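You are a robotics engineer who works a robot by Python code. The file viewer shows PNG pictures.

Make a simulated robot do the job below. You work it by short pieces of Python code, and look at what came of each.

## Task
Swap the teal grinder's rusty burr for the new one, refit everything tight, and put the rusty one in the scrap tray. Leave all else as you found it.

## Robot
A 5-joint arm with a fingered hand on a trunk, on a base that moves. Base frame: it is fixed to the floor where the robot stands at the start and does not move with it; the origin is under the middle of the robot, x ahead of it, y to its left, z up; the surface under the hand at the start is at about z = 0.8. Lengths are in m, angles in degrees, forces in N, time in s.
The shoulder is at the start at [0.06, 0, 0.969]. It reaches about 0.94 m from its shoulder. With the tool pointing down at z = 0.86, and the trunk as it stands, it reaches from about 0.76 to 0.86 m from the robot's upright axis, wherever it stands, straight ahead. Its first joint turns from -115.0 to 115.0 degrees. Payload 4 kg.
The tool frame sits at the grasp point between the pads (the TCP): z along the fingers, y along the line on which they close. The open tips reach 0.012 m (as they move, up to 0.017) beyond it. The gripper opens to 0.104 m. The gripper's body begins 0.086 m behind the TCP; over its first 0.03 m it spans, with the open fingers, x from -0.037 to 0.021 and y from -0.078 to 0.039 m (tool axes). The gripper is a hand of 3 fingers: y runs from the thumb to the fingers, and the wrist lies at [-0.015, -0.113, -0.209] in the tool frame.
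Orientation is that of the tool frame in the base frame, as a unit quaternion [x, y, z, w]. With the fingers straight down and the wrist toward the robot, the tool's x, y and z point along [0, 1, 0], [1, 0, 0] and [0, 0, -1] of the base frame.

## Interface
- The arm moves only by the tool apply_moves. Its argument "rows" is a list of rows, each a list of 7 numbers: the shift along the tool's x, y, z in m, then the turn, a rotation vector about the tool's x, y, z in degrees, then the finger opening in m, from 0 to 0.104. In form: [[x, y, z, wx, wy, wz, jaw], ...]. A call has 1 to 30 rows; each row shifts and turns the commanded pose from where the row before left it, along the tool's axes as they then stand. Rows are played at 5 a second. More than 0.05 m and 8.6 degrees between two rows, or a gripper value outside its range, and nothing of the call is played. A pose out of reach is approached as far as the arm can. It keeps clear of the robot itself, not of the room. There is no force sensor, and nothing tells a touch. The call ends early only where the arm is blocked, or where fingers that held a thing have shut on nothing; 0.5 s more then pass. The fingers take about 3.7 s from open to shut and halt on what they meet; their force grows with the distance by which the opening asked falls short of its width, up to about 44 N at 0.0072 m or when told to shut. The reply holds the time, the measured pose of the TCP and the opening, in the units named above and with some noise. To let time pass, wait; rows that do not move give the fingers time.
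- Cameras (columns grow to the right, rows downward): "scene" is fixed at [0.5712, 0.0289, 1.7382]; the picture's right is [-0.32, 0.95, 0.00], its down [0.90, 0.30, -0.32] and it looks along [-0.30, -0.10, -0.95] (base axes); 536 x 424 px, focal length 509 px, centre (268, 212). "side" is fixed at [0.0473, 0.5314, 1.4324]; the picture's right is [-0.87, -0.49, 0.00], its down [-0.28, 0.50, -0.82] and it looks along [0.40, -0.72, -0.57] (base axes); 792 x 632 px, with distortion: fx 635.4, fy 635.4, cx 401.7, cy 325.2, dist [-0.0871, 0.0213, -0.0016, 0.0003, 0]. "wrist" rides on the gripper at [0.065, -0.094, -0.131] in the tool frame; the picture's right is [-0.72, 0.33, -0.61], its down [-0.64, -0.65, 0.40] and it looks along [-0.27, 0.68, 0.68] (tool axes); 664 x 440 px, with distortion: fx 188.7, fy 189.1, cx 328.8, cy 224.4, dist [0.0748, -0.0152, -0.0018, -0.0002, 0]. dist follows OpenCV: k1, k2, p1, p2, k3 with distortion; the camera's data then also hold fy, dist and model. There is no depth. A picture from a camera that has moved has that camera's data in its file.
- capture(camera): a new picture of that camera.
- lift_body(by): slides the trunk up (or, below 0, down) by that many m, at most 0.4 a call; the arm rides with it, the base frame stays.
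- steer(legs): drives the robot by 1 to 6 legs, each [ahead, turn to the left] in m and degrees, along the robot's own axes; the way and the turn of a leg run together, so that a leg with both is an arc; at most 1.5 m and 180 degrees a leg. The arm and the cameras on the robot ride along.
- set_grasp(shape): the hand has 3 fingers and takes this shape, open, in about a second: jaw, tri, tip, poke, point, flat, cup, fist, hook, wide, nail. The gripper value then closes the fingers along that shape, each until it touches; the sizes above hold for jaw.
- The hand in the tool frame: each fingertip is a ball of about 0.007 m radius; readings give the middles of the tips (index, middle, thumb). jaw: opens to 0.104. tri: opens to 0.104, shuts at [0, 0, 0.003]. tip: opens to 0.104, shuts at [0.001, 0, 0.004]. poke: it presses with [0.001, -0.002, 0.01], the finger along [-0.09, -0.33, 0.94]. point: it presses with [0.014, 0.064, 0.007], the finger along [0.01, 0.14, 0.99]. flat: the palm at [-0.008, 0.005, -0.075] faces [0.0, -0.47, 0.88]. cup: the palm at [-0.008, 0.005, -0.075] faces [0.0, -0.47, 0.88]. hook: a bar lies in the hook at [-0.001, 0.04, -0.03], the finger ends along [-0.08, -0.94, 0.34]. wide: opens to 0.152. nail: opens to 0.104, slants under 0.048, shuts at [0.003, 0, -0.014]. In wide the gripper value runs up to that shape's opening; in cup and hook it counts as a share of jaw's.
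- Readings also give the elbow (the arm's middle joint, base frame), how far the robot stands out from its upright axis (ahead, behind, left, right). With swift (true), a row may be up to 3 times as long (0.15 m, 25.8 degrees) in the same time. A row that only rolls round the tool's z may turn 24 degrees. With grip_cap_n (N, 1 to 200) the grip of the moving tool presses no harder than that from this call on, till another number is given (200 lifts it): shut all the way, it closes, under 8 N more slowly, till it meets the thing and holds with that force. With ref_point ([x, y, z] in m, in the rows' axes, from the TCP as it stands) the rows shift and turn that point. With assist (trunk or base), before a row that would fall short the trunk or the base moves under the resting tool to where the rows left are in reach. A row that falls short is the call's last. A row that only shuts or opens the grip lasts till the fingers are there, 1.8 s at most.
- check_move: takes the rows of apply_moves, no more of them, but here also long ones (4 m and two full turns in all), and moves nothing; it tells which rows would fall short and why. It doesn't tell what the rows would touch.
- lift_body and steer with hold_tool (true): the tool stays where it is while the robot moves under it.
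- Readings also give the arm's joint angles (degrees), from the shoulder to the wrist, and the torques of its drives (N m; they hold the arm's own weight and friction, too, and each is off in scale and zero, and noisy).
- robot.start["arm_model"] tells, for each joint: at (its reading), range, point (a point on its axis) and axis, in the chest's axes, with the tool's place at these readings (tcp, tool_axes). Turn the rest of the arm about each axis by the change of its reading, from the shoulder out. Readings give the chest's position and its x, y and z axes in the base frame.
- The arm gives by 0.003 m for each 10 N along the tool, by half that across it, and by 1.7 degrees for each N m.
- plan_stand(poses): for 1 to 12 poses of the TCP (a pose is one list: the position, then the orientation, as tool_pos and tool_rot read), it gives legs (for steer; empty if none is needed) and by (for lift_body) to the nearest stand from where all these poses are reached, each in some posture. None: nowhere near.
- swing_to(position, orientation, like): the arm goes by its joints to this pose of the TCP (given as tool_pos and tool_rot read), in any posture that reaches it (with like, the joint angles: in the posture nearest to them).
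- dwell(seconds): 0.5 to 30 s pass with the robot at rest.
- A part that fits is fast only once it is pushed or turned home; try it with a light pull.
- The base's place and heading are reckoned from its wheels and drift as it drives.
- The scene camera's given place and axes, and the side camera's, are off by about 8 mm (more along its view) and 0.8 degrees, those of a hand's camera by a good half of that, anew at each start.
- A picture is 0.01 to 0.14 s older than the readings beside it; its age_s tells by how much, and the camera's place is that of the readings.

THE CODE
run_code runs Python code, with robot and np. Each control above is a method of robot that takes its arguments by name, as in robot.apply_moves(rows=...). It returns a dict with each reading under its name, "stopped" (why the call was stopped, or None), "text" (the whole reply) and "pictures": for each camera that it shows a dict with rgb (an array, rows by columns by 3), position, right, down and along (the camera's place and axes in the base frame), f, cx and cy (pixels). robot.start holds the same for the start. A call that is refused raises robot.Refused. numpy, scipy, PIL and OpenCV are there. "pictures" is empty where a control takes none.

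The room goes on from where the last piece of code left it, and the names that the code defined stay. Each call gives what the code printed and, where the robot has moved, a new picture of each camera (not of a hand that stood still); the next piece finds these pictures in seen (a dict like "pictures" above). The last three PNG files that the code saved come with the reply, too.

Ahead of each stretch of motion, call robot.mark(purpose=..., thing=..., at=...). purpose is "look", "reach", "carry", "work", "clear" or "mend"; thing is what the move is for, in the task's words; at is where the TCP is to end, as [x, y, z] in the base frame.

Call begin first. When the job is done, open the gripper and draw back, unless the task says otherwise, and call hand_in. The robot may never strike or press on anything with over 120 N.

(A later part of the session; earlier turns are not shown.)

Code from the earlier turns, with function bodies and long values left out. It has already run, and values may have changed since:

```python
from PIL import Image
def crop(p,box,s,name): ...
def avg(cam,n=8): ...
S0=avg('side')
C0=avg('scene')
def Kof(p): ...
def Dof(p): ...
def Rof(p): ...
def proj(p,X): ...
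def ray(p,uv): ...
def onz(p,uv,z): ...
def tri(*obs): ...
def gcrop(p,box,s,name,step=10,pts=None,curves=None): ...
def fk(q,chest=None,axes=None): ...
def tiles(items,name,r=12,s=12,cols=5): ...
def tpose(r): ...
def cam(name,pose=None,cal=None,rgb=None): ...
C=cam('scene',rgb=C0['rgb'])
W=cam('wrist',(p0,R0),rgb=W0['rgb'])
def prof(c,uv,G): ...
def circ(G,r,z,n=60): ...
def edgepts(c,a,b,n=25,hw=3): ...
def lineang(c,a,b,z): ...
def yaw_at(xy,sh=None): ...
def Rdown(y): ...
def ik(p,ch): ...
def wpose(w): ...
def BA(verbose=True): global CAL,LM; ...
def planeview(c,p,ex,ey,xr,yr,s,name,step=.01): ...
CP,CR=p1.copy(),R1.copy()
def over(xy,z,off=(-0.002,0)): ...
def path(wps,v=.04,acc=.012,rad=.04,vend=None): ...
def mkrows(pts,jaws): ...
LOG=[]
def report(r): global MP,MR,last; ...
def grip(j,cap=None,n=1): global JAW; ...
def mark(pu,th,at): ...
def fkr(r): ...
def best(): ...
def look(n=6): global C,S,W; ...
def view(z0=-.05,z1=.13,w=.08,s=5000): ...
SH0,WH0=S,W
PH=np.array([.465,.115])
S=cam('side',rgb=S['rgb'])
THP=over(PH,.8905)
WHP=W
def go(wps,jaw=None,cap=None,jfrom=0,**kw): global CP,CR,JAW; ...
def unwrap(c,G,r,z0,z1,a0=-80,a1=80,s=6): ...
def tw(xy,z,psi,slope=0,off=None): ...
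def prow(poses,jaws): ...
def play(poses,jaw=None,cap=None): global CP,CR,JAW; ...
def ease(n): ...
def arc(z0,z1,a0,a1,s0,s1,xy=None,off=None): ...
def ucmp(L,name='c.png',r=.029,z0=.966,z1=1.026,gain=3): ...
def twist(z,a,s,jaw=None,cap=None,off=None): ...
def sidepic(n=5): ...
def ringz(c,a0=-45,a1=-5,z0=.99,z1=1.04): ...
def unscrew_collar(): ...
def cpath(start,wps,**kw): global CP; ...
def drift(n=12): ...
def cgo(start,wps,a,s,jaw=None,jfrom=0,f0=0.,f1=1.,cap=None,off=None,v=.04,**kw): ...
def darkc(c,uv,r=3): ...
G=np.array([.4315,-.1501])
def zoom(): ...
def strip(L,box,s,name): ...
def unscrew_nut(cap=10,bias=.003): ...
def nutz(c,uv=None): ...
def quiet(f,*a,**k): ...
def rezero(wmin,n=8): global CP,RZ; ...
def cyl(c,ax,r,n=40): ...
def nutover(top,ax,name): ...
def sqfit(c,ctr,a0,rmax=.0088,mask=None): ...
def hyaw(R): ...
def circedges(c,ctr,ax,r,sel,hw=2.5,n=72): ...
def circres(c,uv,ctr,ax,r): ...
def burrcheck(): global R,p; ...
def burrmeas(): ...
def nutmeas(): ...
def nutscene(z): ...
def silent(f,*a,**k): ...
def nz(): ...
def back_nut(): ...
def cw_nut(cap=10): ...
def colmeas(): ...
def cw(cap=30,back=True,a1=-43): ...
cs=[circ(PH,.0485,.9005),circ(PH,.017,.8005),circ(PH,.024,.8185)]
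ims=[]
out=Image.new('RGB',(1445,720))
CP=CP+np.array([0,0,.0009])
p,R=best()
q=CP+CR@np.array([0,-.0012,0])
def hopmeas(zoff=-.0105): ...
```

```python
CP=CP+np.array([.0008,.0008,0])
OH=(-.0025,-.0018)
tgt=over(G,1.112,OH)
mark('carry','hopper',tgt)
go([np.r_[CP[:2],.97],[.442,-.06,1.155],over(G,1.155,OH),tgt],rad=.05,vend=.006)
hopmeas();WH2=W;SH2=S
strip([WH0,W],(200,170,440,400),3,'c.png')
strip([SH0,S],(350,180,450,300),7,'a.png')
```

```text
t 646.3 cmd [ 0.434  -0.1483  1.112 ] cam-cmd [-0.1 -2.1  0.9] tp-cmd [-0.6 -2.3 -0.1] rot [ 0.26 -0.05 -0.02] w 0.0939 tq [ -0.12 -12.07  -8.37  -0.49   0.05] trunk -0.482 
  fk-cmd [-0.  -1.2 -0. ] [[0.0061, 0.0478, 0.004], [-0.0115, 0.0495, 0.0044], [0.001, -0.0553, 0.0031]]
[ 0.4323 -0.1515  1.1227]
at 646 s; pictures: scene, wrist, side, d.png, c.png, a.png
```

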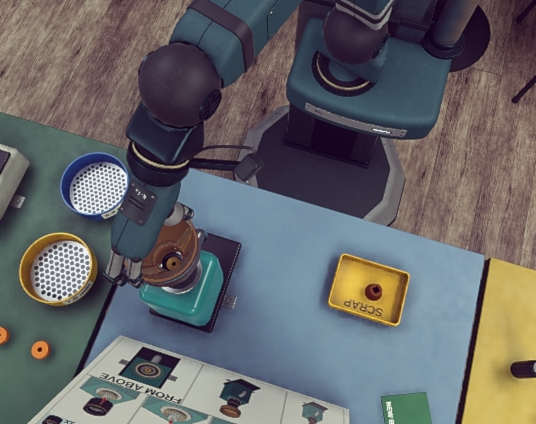

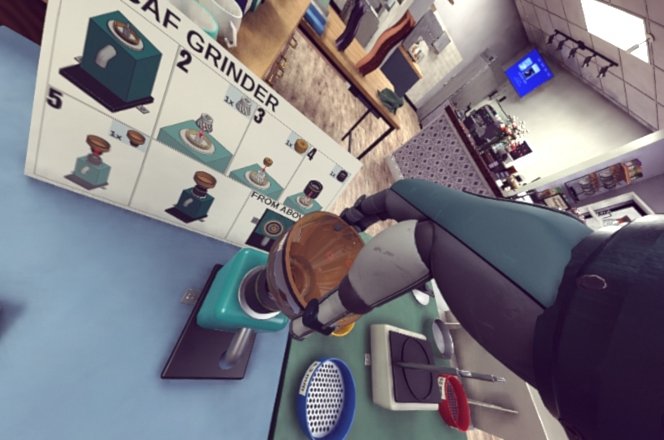

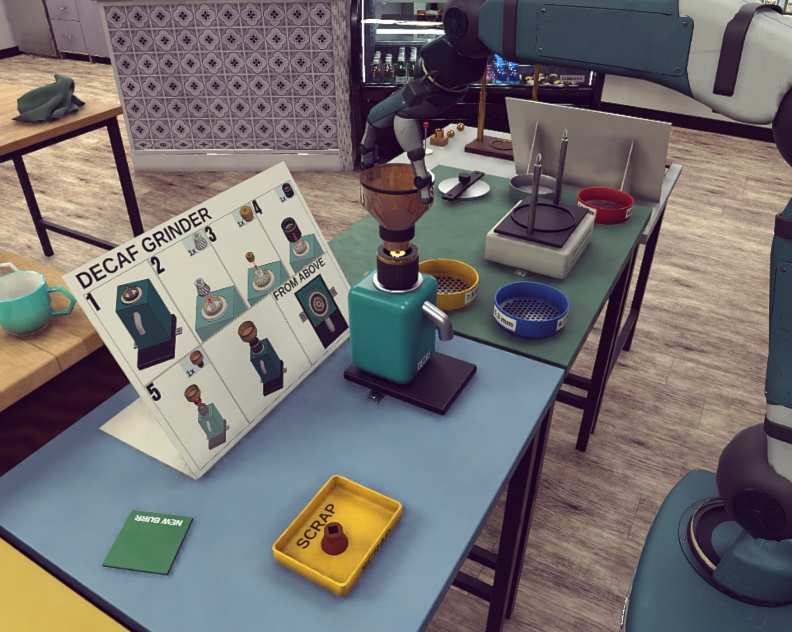

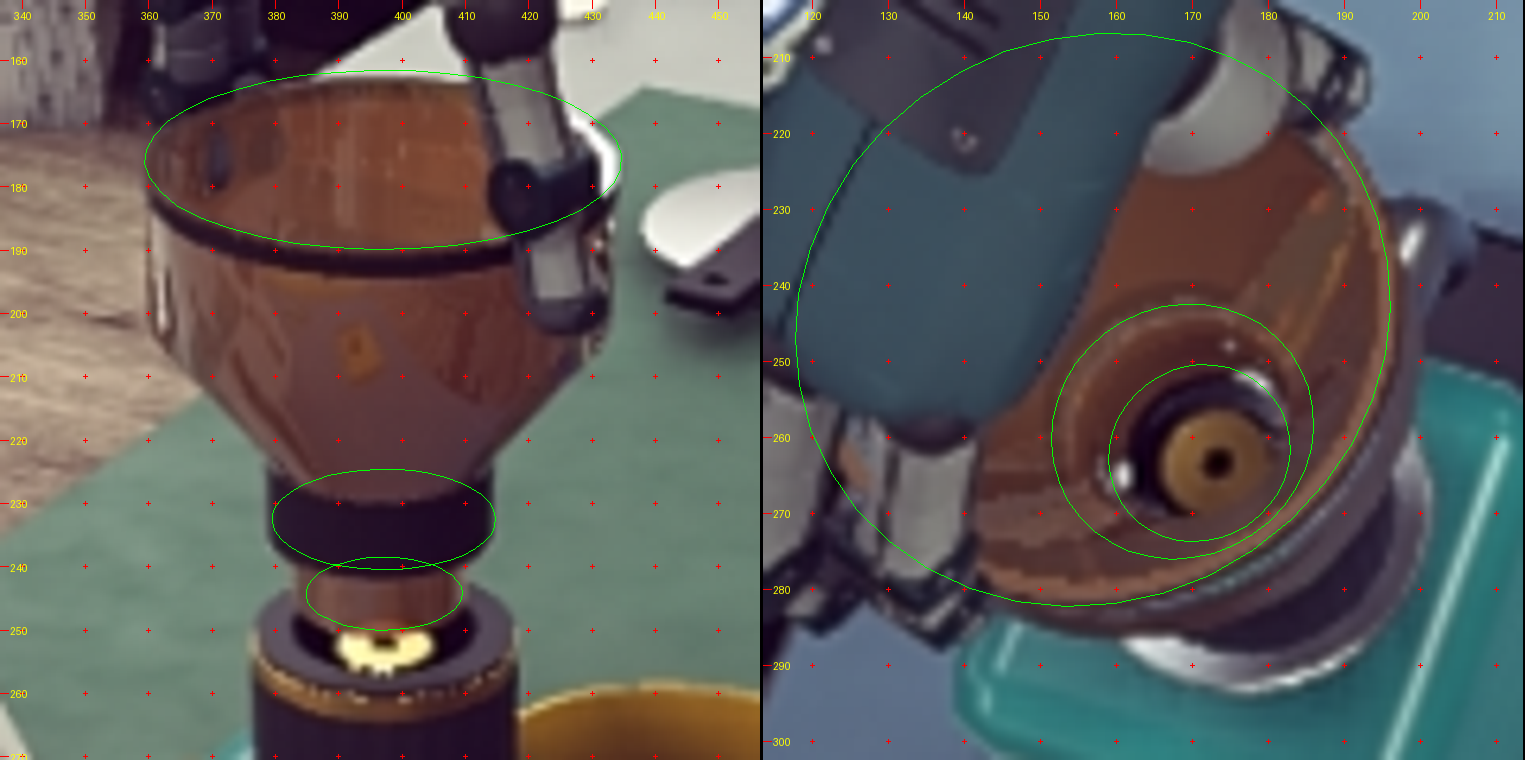

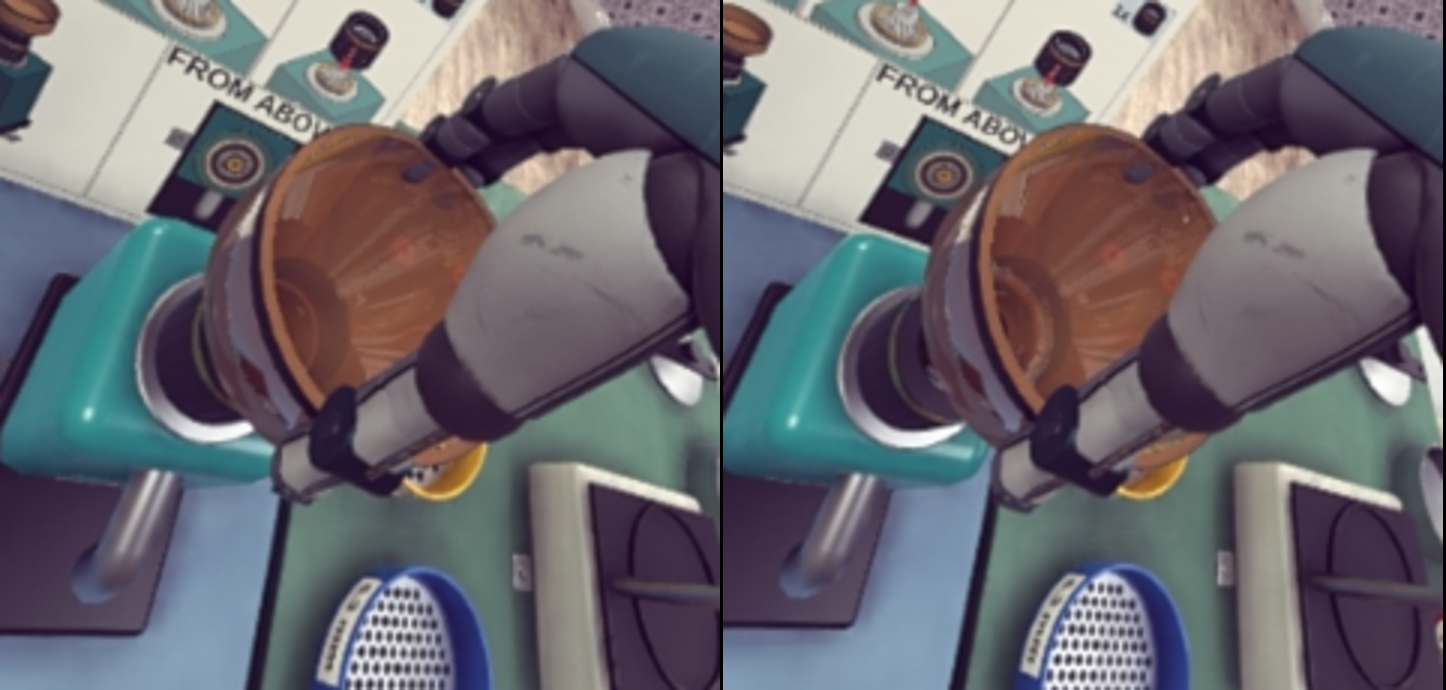

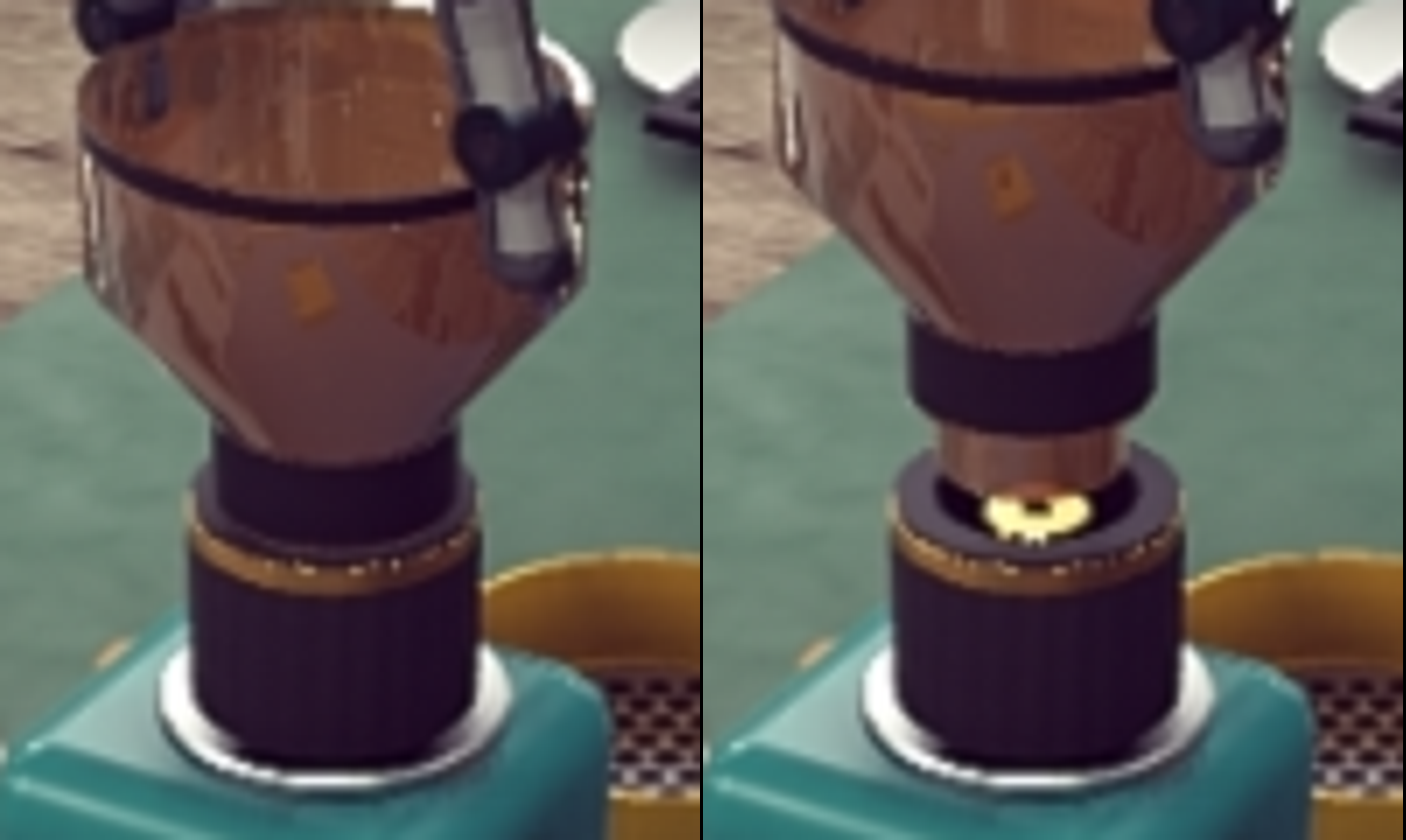

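```python
Cs=cam('scene',rgb=C0['rgb']);Ss=cam('side',rgb=SH0['rgb']);S00=cam('side',rgb=S0['rgb'])
ims=[]
for c,dz in ((Cs,0),(C,.0235)):
    cs=[circ(G,.0485,1.0984+dz),circ(G,.021,1.034+dz),circ(G,.0145,.9985+dz),circ(G,.0145,1.032+dz)]
    u,v=np.round(proj(c,np.r_[G,1.04+dz])[0]).astype(int);r_=36
    ims.append(gcrop(c,(u-r_,v-r_,u+r_,v+r_),380/r_,'/tmp/t.jpg',curves=[proj(c,x) for x in cs]))
out=Image.new('RGB',(1525,760))
for i,im in enumerate(ims): out.paste(im,(i*763,0))
out.save('d.png')
ims=[]
for c,dz in ((S00,0),(S,.0235)):
    cs=[circ(G,.0485,1.0984+dz),circ(G,.0245,1.0165+dz),circ(G,.018,.9985+dz),circ(G,.0245,1.033+dz)]
    u,v=np.round(proj(c,np.r_[G,1.05+dz])[0]).astype(int);r_=52
    ims.append(gcrop(c,(u-r_,v-r_,u+r_,v+r_),380/r_,'/tmp/t.jpg',curves=[proj(c,x) for x in cs]))
for i,im in enumerate(ims): out.paste(im,(i*763,0))
out.save('c.png')
```

```text
at 646 s; pictures: d.png, c.png
```

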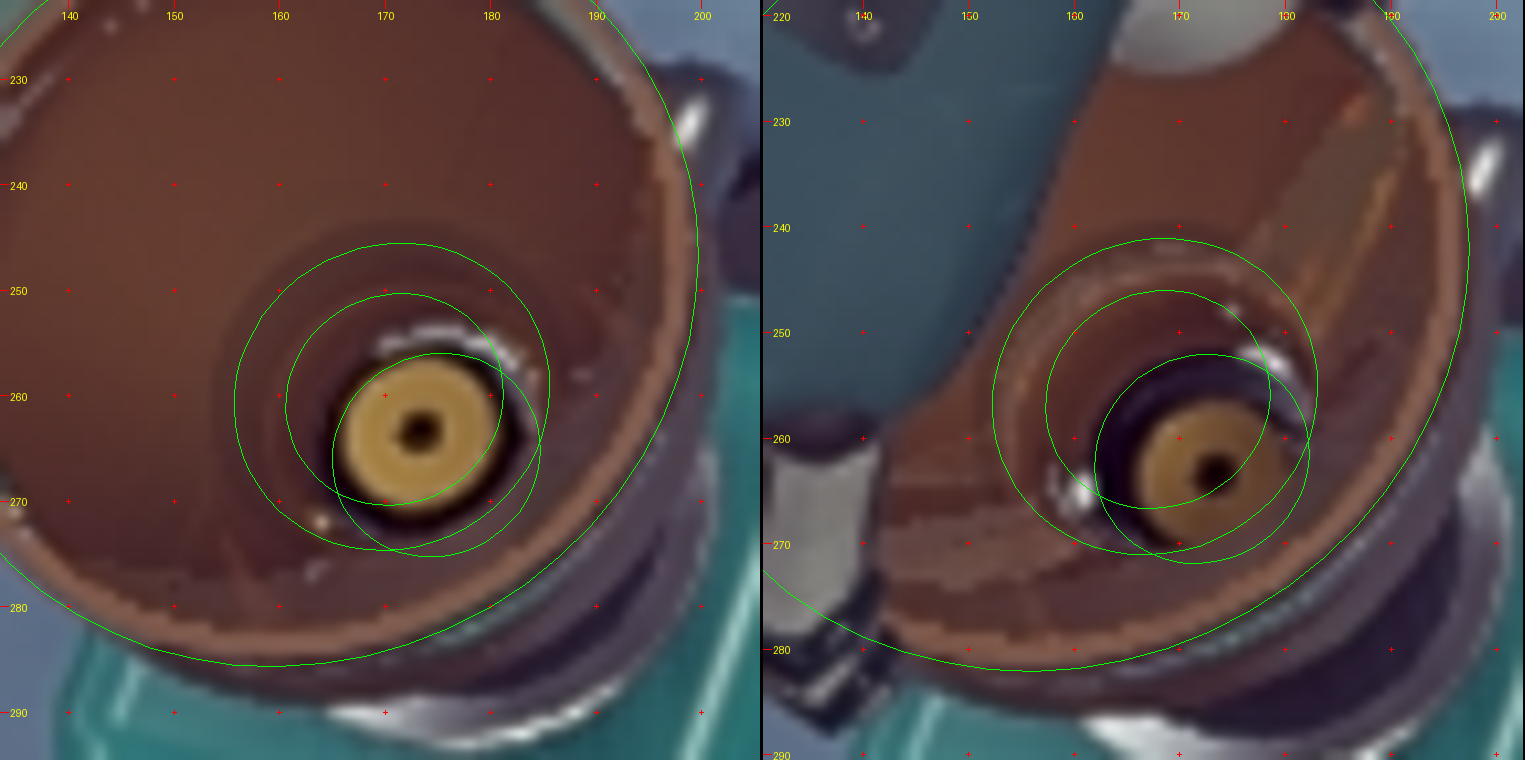

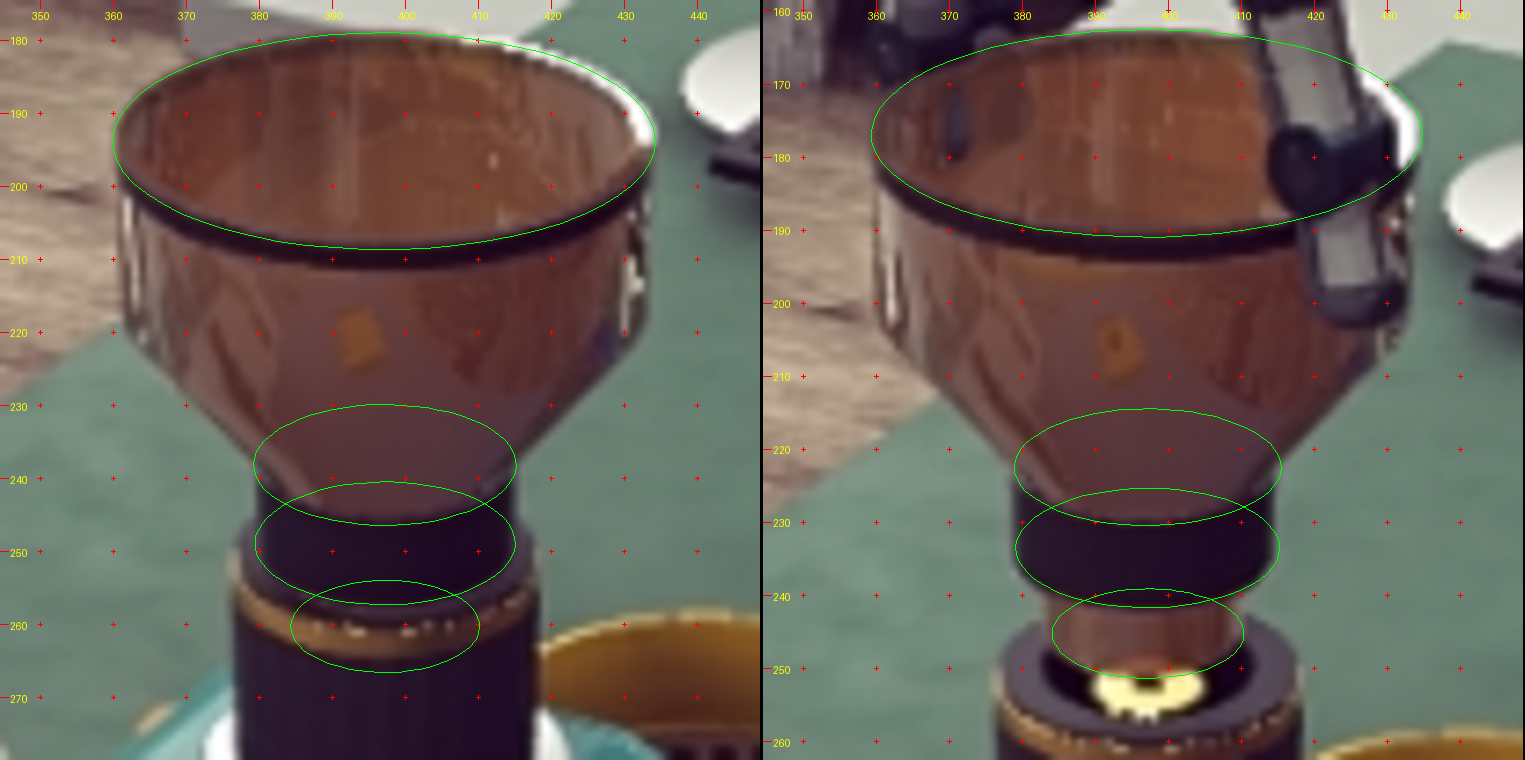

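```python
xy=CP[:2]+np.array([-.0011,-.0004])
mark('carry','hopper',np.r_[xy,1.0885])
r=go([np.r_[xy,1.109],np.r_[xy,1.1015]],v=.004,acc=.002,rad=.001)
if r['joint torques'][1]<-10.3 and r['joint torques'][3]<-6.8:
    mark('work','hopper',np.r_[xy,1.085])
    go([np.r_[xy,1.085]],v=.004,acc=.002)
look()
def hopcmp(name='c.png'):
    ims=[]
    for c in (S00,S):
        cs=[circ(G,.0485,1.0984),circ(G,.0245,1.0165),circ(G,.0245,1.033)]
        u,v=np.round(proj(c,np.r_[G,1.05])[0]).astype(int);r_=52
        ims.append(gcrop(c,(u-r_,v-r_,u+r_,v+r_),380/r_,'/tmp/t.jpg',curves=[proj(c,x) for x in cs]))
    out=Image.new('RGB',(1525,760))
    for i,im in enumerate(ims): out.paste(im,(i*763,0))
    out.save(name)
def hopz(c):
    U=unwrap(cam('side',rgb=c['rgb']),G,.0485,1.08,1.13,-35,5,2).astype(float);g=U[...,0].mean(1);z=np.arange(1.13,1.08,-.0002)[:len(g)]
    i=np.argmin(g);th=(g[i]+min(g[i-20],g[i+20]))/2;w=np.clip(th-g[i-20:i+21],0,None)
    return round(float((w*z[i-20:i+21]).sum()/w.sum()*1000),2)
hopcmp();print([hopz(c) for c in (S00,Ss,SH2,S)])
```

```text
t 647.6 cmd [ 0.4329 -0.1487  1.1015] cam-cmd [ 0.1 -0.8  0.9] tp-cmd [-0.4 -0.6  0.1] rot [ 0.2  -0.08 -0.18] w 0.0938 tq [ -0.13 -12.18  -7.93  -0.6    0.04] trunk -0.482 
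  fk-cmd [-0.  -0.4 -0.7] [[0.0061, 0.0478, 0.004], [-0.0115, 0.0495, 0.0044], [-0.0005, -0.0565, 0.0028]]
t 649.1 cmd [ 0.4329 -0.1487  1.085 ] cam-cmd [ 0.7 -1.2  3.4] tp-cmd [ 0.7 -0.2  4.1] rot [ 0.13 -0.08 -0.1 ] w 0.0939 tq [ 0.38 -9.26 -4.46  0.12 -0.01] trunk -0.482 
  fk-cmd [ 0.7 -0.6  3.8] [[0.0061, 0.0478, 0.004], [-0.0115, 0.0495, 0.0044], [0.0, -0.0555, 0.0029]]
[1096.76, 1096.53, 1119.91, 1096.47]
at 649 s; pictures: scene, wrist, side, c.png
```

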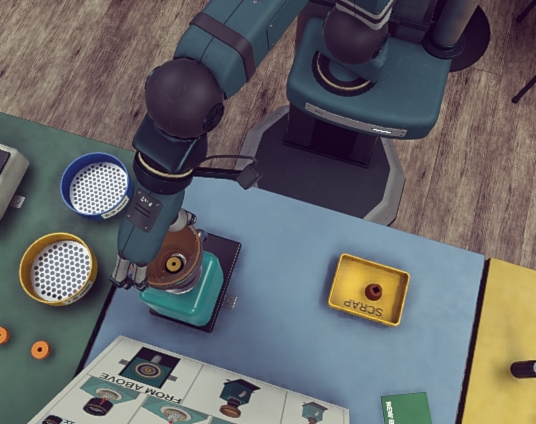

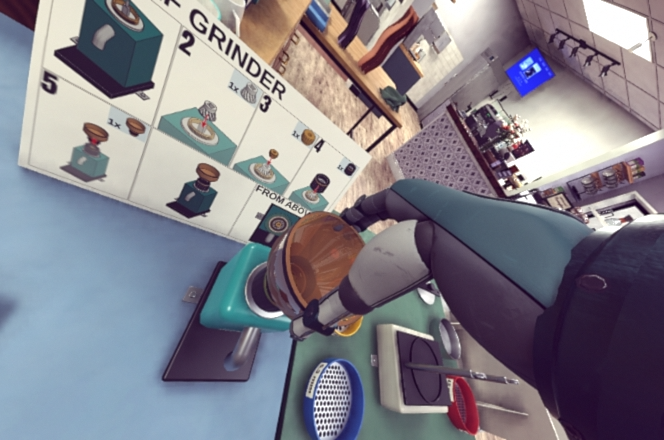

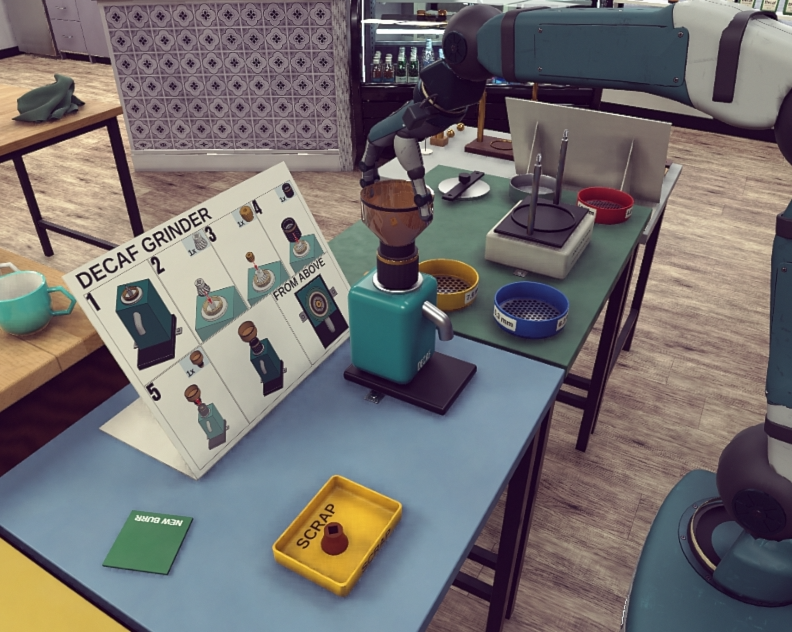

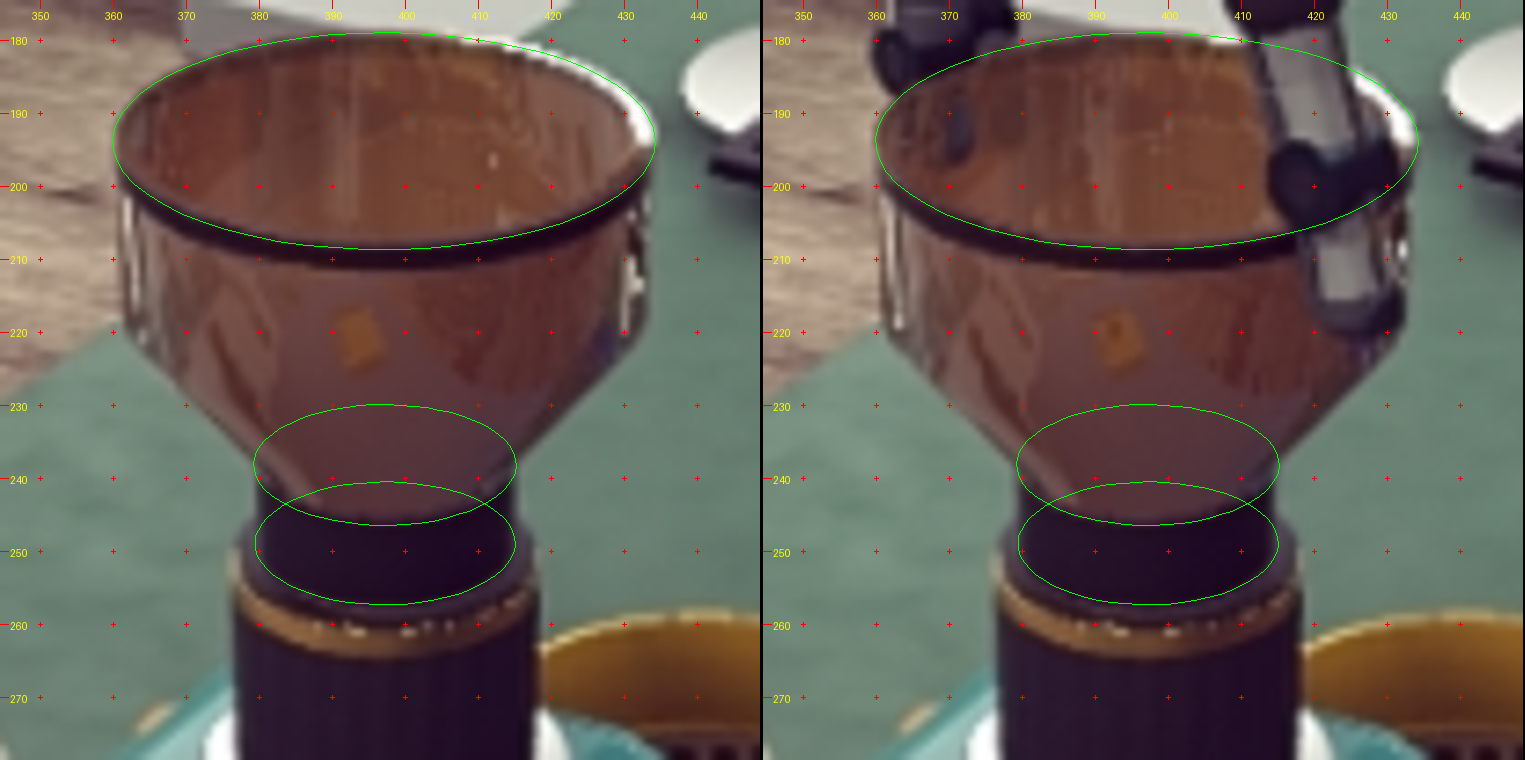

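```python
mark('work','hopper',np.r_[xy,1.082])
go([np.r_[xy,1.082]],v=.002,acc=.002);print(hopz(sidepic()))
zc=best()[0][2];print(zc)
mark('work','hopper',np.r_[xy,1.0898])
go([np.r_[xy,1.0898]],v=.003,acc=.002,vend=.0006);look();print(hopz(S));hopcmp()
```

```text
t 649.8 cmd [ 0.4329 -0.1487  1.082 ] cam-cmd [-0.3 -1.1  7.1] tp-cmd [ 0.4 -0.4  6.8] rot [ 0.   -0.18 -0.2 ] w 0.0939 tq [ 0.85 -5.46 -2.08  0.87 -0.14] trunk -0.482 
  fk-cmd [ 1.1 -0.7  5.7] [[0.0061, 0.0478, 0.004], [-0.0115, 0.0495, 0.0044], [0.0, -0.0555, 0.0029]]
1096.44
1.0882126833897194
t 651.1 cmd [ 0.4329 -0.1487  1.0898] cam-cmd [ 0.8 -2.4  0.9] tp-cmd [ 0.5 -1.5  0.3] rot [ 0.15 -0.15 -0.05] w 0.094 tq [ -0.36 -12.34  -7.15  -0.43   0.05] trunk -0.482 
  fk-cmd [ 0.4 -1.5  0.2] [[0.0072, 0.0474, 0.0042], [-0.0115, 0.0495, 0.0044], [-0.0008, -0.0567, 0.002]]
1097.81
at 651 s; pictures: scene, wrist, side, c.png
```

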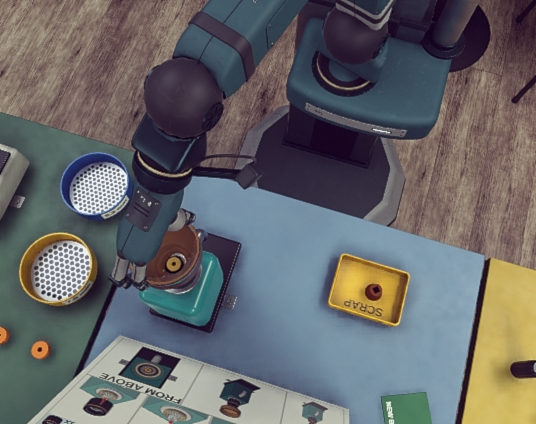

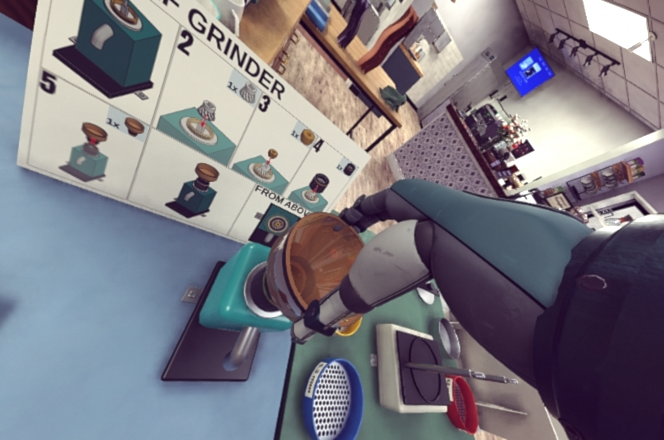

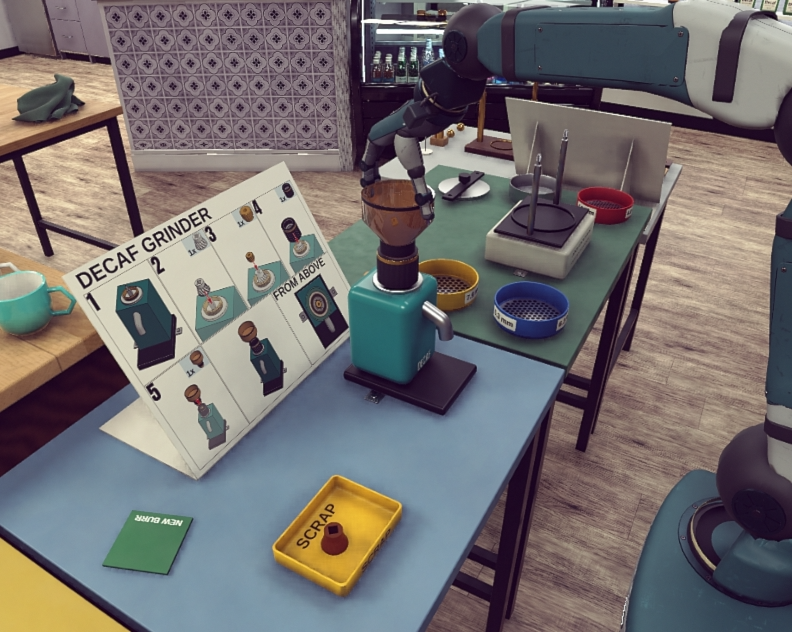

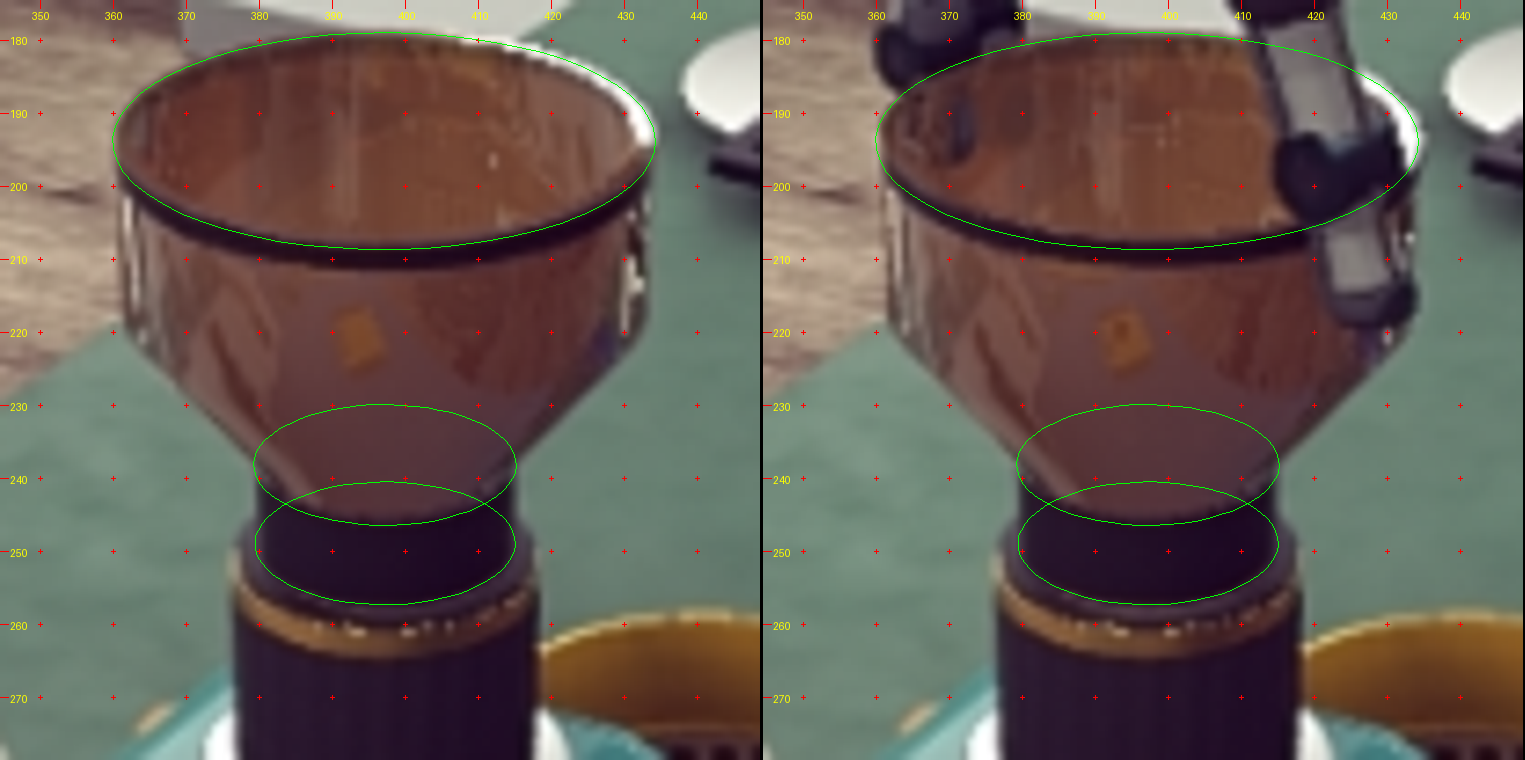

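```python
SP1=S
def edges(c):
    im=c['rgb'].astype(float);f=im[...,1]-im[...,0]*0.9;g=im[...,1];out=[]
    for rows,(l0,l1,r0,r1) in ((range(226,236),(360,390,405,434)),(range(241,245),(372,388,406,422))):
        L=[];R_=[]
        for v in rows:
            a=g[v,l0:l1];bg=a[:3].mean();i=np.argmax(a<bg-25);fg=a[i+2:i+4].mean();seg=a[max(i-3,0):i+3];L.append(l0+max(i-3,0)+((seg-fg)/(bg-fg)).sum())
            a=g[v,r1:r0:-1];bg=a[:3].mean();i=np.argmax(a<bg-25);fg=a[i+2:i+4].mean();seg=a[max(i-3,0):i+3];R_.append(r1-max(i-3,0)-((seg-fg)/(bg-fg)).sum())
        out+=[(np.mean(L)+np.mean(R_))/2,np.mean(R_)-np.mean(L)]
    return np.round(out,2)
names=[k for k,v in list(globals().items()) if isinstance(v,dict) and 'rgb' in v]
print([(k,globals()[k]['rgb'].shape[1]) for k in names])
for k in names:
    c=globals()[k]
    if c['rgb'].shape[1]==792:
        try: print(k,edges(c),hopz(c))
        except Exception as e: pass
print(edges(robot.start['pictures']['side']),hopz(robot.start['pictures']['side']))
gcrop(S,(150,300,310,470),6,'a.png',step=0)
gcrop(W,(20,20,370,260),4,'b.png',step=0)
```

```text
[('S0', 792), ('C0', 536), ('W0', 664), ('w', 664), ('S', 792), ('C', 536), ('W', 664), ('c', 792), ('S1', 792), ('C1', 536), ('W1', 664), ('Wc', 664), ('W2', 664), ('SH0', 792), ('WH0', 664), ('W3', 664), ('WHP', 664), ('S4', 792), ('C4', 536), ('W4', 664), ('SC0', 792), ('WC0', 664), ('W4c', 664), ('Sa', 792), ('PC', 792), ('Cm', 536), ('WN0', 664), ('WN1', 664), ('SN1', 792), ('WN2', 664), ('S6', 792), ('C6', 536), ('WNP', 664), ('WB0', 664), ('SB0', 792), ('WB1', 664), ('WB2', 664), ('SB2', 792), ('S7', 792), ('C7', 536), ('WB3', 664), ('SB3', 792), ('C4c', 536), ('A0', 792), ('PA', 792), ('PB', 792), ('P9', 792), ('P10', 792), ('P11', 792), ('P12', 792), ('WH1', 664), ('WH2',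 664), ('SH2', 792), ('Cs', 536), ('Ss', 792), ('S00', 792), ('SP1', 792)]
S0 [397.03  50.17 397.4   34.32] 1096.76
S [397.43  49.77 397.21  34.32] 1097.81
S1 [397.04  50.21 397.42  34.31] 1096.77
SH0 [397.38  50.37 397.54  34.27] 1096.53
S4 [397.03  63.82 400.09  38.08] 1120.89
SC0 [395.55  58.9  397.09  43.83] 1110.54
Sa [403.95  39.31 400.56  36.25] 1123.07
SN1 [396.11  47.45 395.69  41.16] 1120.23
code99:7: RuntimeWarning: invalid value encountered in divide
  a=g[v,l0:l1];bg=a[:3].mean();i=np.argmax(a<bg-25);fg=a[i+2:i+4].mean();seg=a[max(i-3,0):i+3];L.append(l0+max(i-3,0)+((seg-fg)/(bg-fg)).sum())
code99:8: RuntimeWarning: invalid value encountered in divide
  a=g[v,r1:r0:-1];bg=a[:3].mean();i=np.argmax(a<bg-25);fg=a[i+2:i+4].mean();seg=a[max(i-3,0):i+3];R_.append(r1-max(i-3,0)-((seg-fg)/(bg-fg)).sum())
S6 [nan nan nan nan] 1123.33
SB0 [394.45  55.08 397.56  42.88] 1103.7
SB2 [395.08  51.19 396.06  40.78] 1111.63
S7 [397.  68.  nan  nan] 1123.31
SB3 [396.78  53.01 397.49  43.02] 1101.36
A0 [395.14  63.44 396.76  43.53] 1089.82
code99:8: RuntimeWarning: Mean of empty slice.
  a=g[v,r1:r0:-1];bg=a[:3].mean();i=np.argmax(a<bg-25);fg=a[i+2:i+4].mean();seg=a[max(i-3,0):i+3];R_.append(r1-max(i-3,0)-((seg-fg)/(bg-fg)).sum())
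numpy/_core/_methods.py:144: RuntimeWarning: invalid value encountered in scalar divide
  ret = ret.dtype.type(ret / rcount)
PA [403.01  47.55    nan    nan] 1125.32
P9 [nan nan nan nan] 1123.32
P10 [394.51  62.08 400.41  38.62] 1086.41
P11 [389.82  55.11 398.38  34.72] 1110.57
P12 [393.17  58.02 394.66  39.32] 1110.41
SH2 [396.52  34.48 396.99  27.52] 1119.91
Ss [397.38  50.37 397.54  34.27] 1096.53
S00 [397.03  50.17 397.4   34.32] 1096.76
SP1 [397.43  49.77 397.21  34.32] 1097.81
[397.02  50.2  397.4   34.33] 1096.76
at 651 s; pictures: a.png, b.png
```

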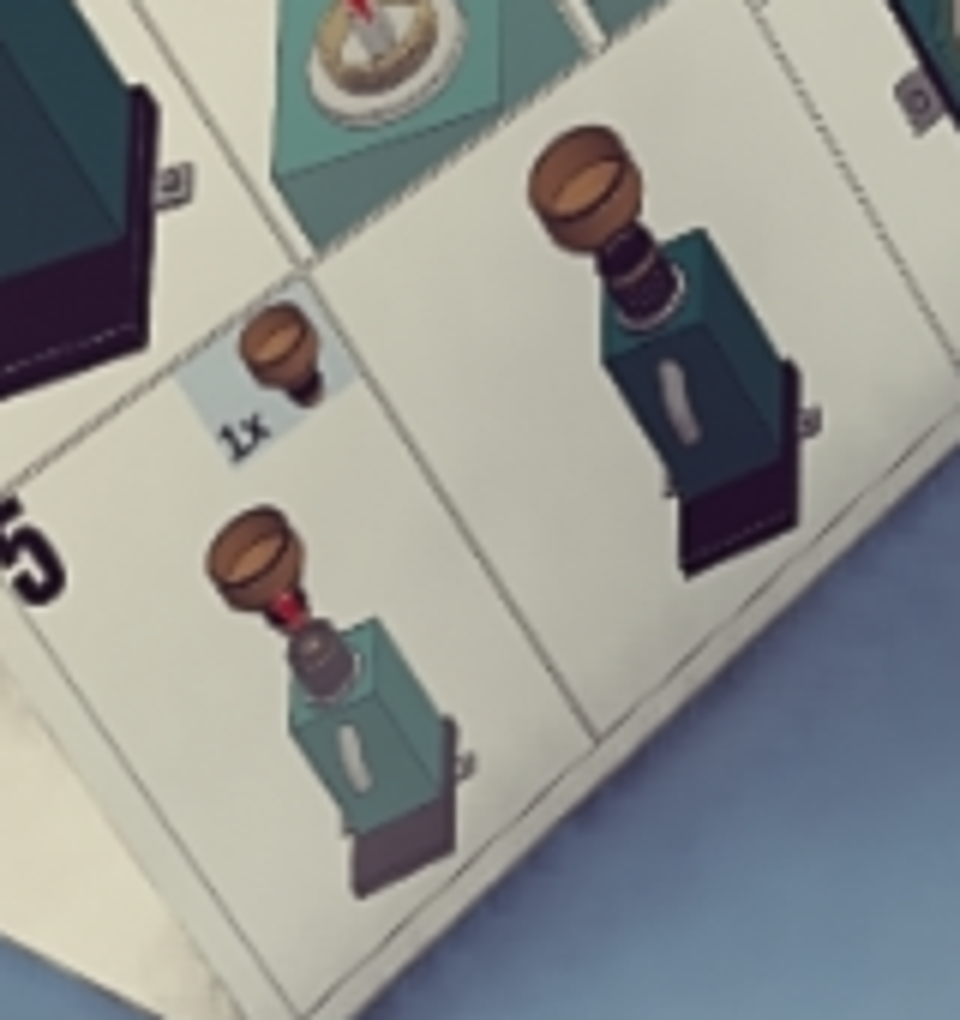

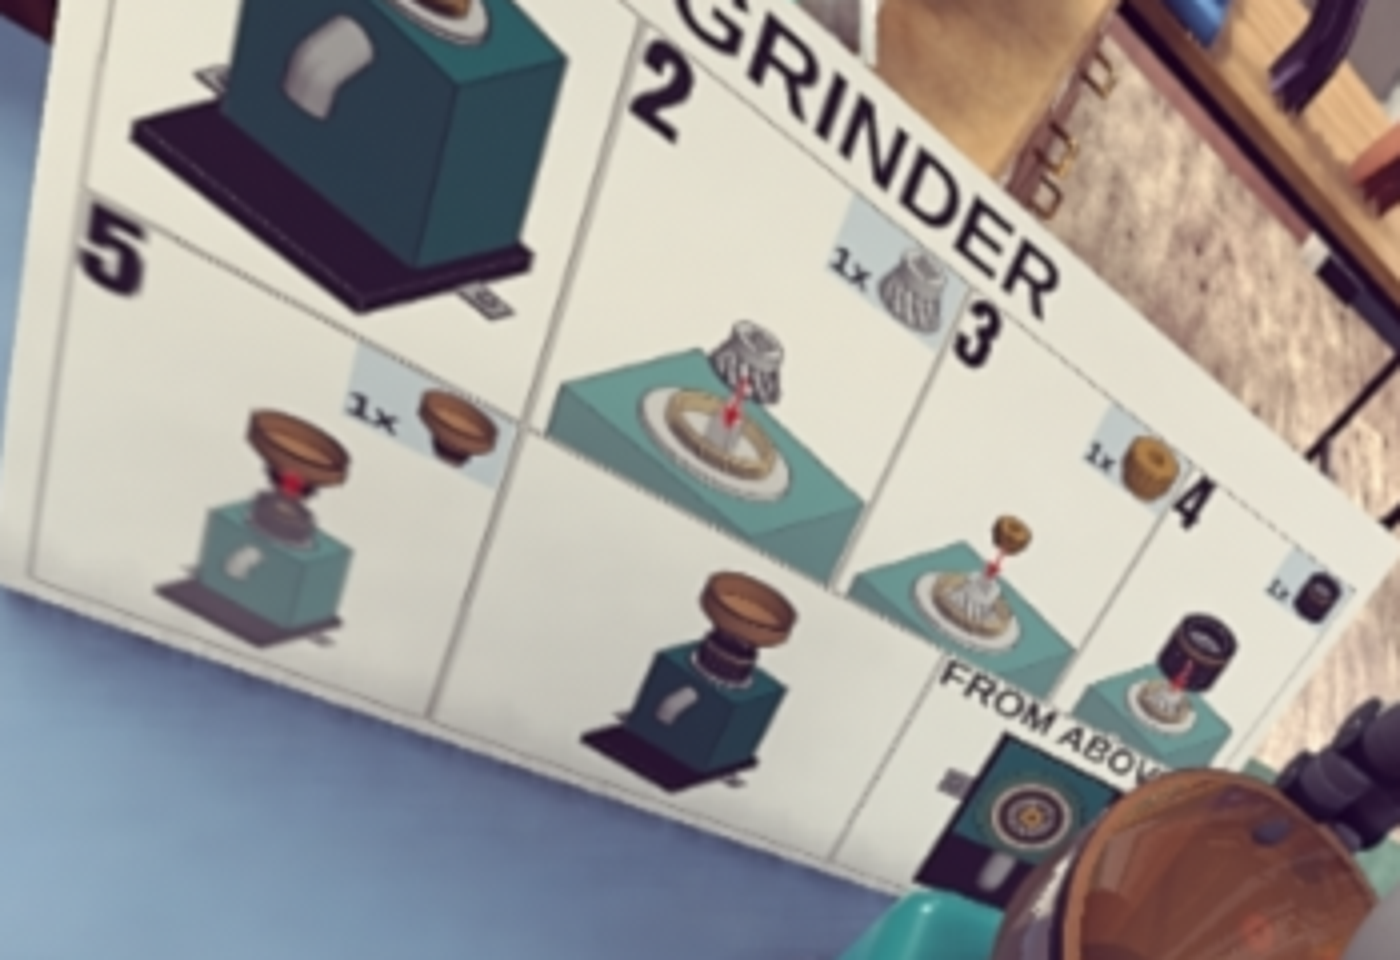

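```python
xy=xy+np.array([-.0006,.0005])
mark('work','hopper',np.r_[xy,1.111])
go([np.r_[xy,1.111]],v=.01,acc=.004);look();SH3=S
ims=[]
dz=(hopz(S)-1096.76)/1000;print(dz,best()[0])
cs=[circ(G,.0485,1.0984+dz),circ(G,.0245,1.0165+dz),circ(G,.018,.9985+dz),circ(G,.0245,1.033+dz)]
u,v=np.round(proj(S,np.r_[G,1.05+dz])[0]).astype(int);r_=52
ims.append(gcrop(S,(u-r_,v-r_,u+r_,v+r_),380/r_,'/tmp/t.jpg',curves=[proj(S,x) for x in cs]))
cs=[circ(G,.0485,1.0984+dz),circ(G,.021,1.034+dz),circ(G,.0145,.9985+dz)]
u,v=np.round(proj(C,np.r_[G,1.04+dz])[0]).astype(int);r_=36
ims.append(gcrop(C,(u-r_,v-r_,u+r_,v+r_),380/r_,'/tmp/t.jpg',curves=[proj(C,x) for x in cs]))
for i,im in enumerate(ims): out.paste(im,(i*763,0))
out.save('c.png')
```

```text
t 652.4 cmd [ 0.4323 -0.1482  1.111 ] cam-cmd [-1.4 -1.3  0.6] tp-cmd [-0.6 -1.7 -0.1] rot [ 0.19  0.04 -0.09] w 0.094 tq [ -0.01 -12.1   -8.25  -0.51   0.05] trunk -0.482 
  fk-cmd [-0.1 -0.7 -0.3] [[0.0072, 0.0474, 0.0042], [-0.0115, 0.0495, 0.0044], [0.001, -0.0558, 0.0032]]
0.02123000000000002 [ 0.4318 -0.1492  1.1109]
at 652 s; pictures: scene, wrist, side, c.png
```

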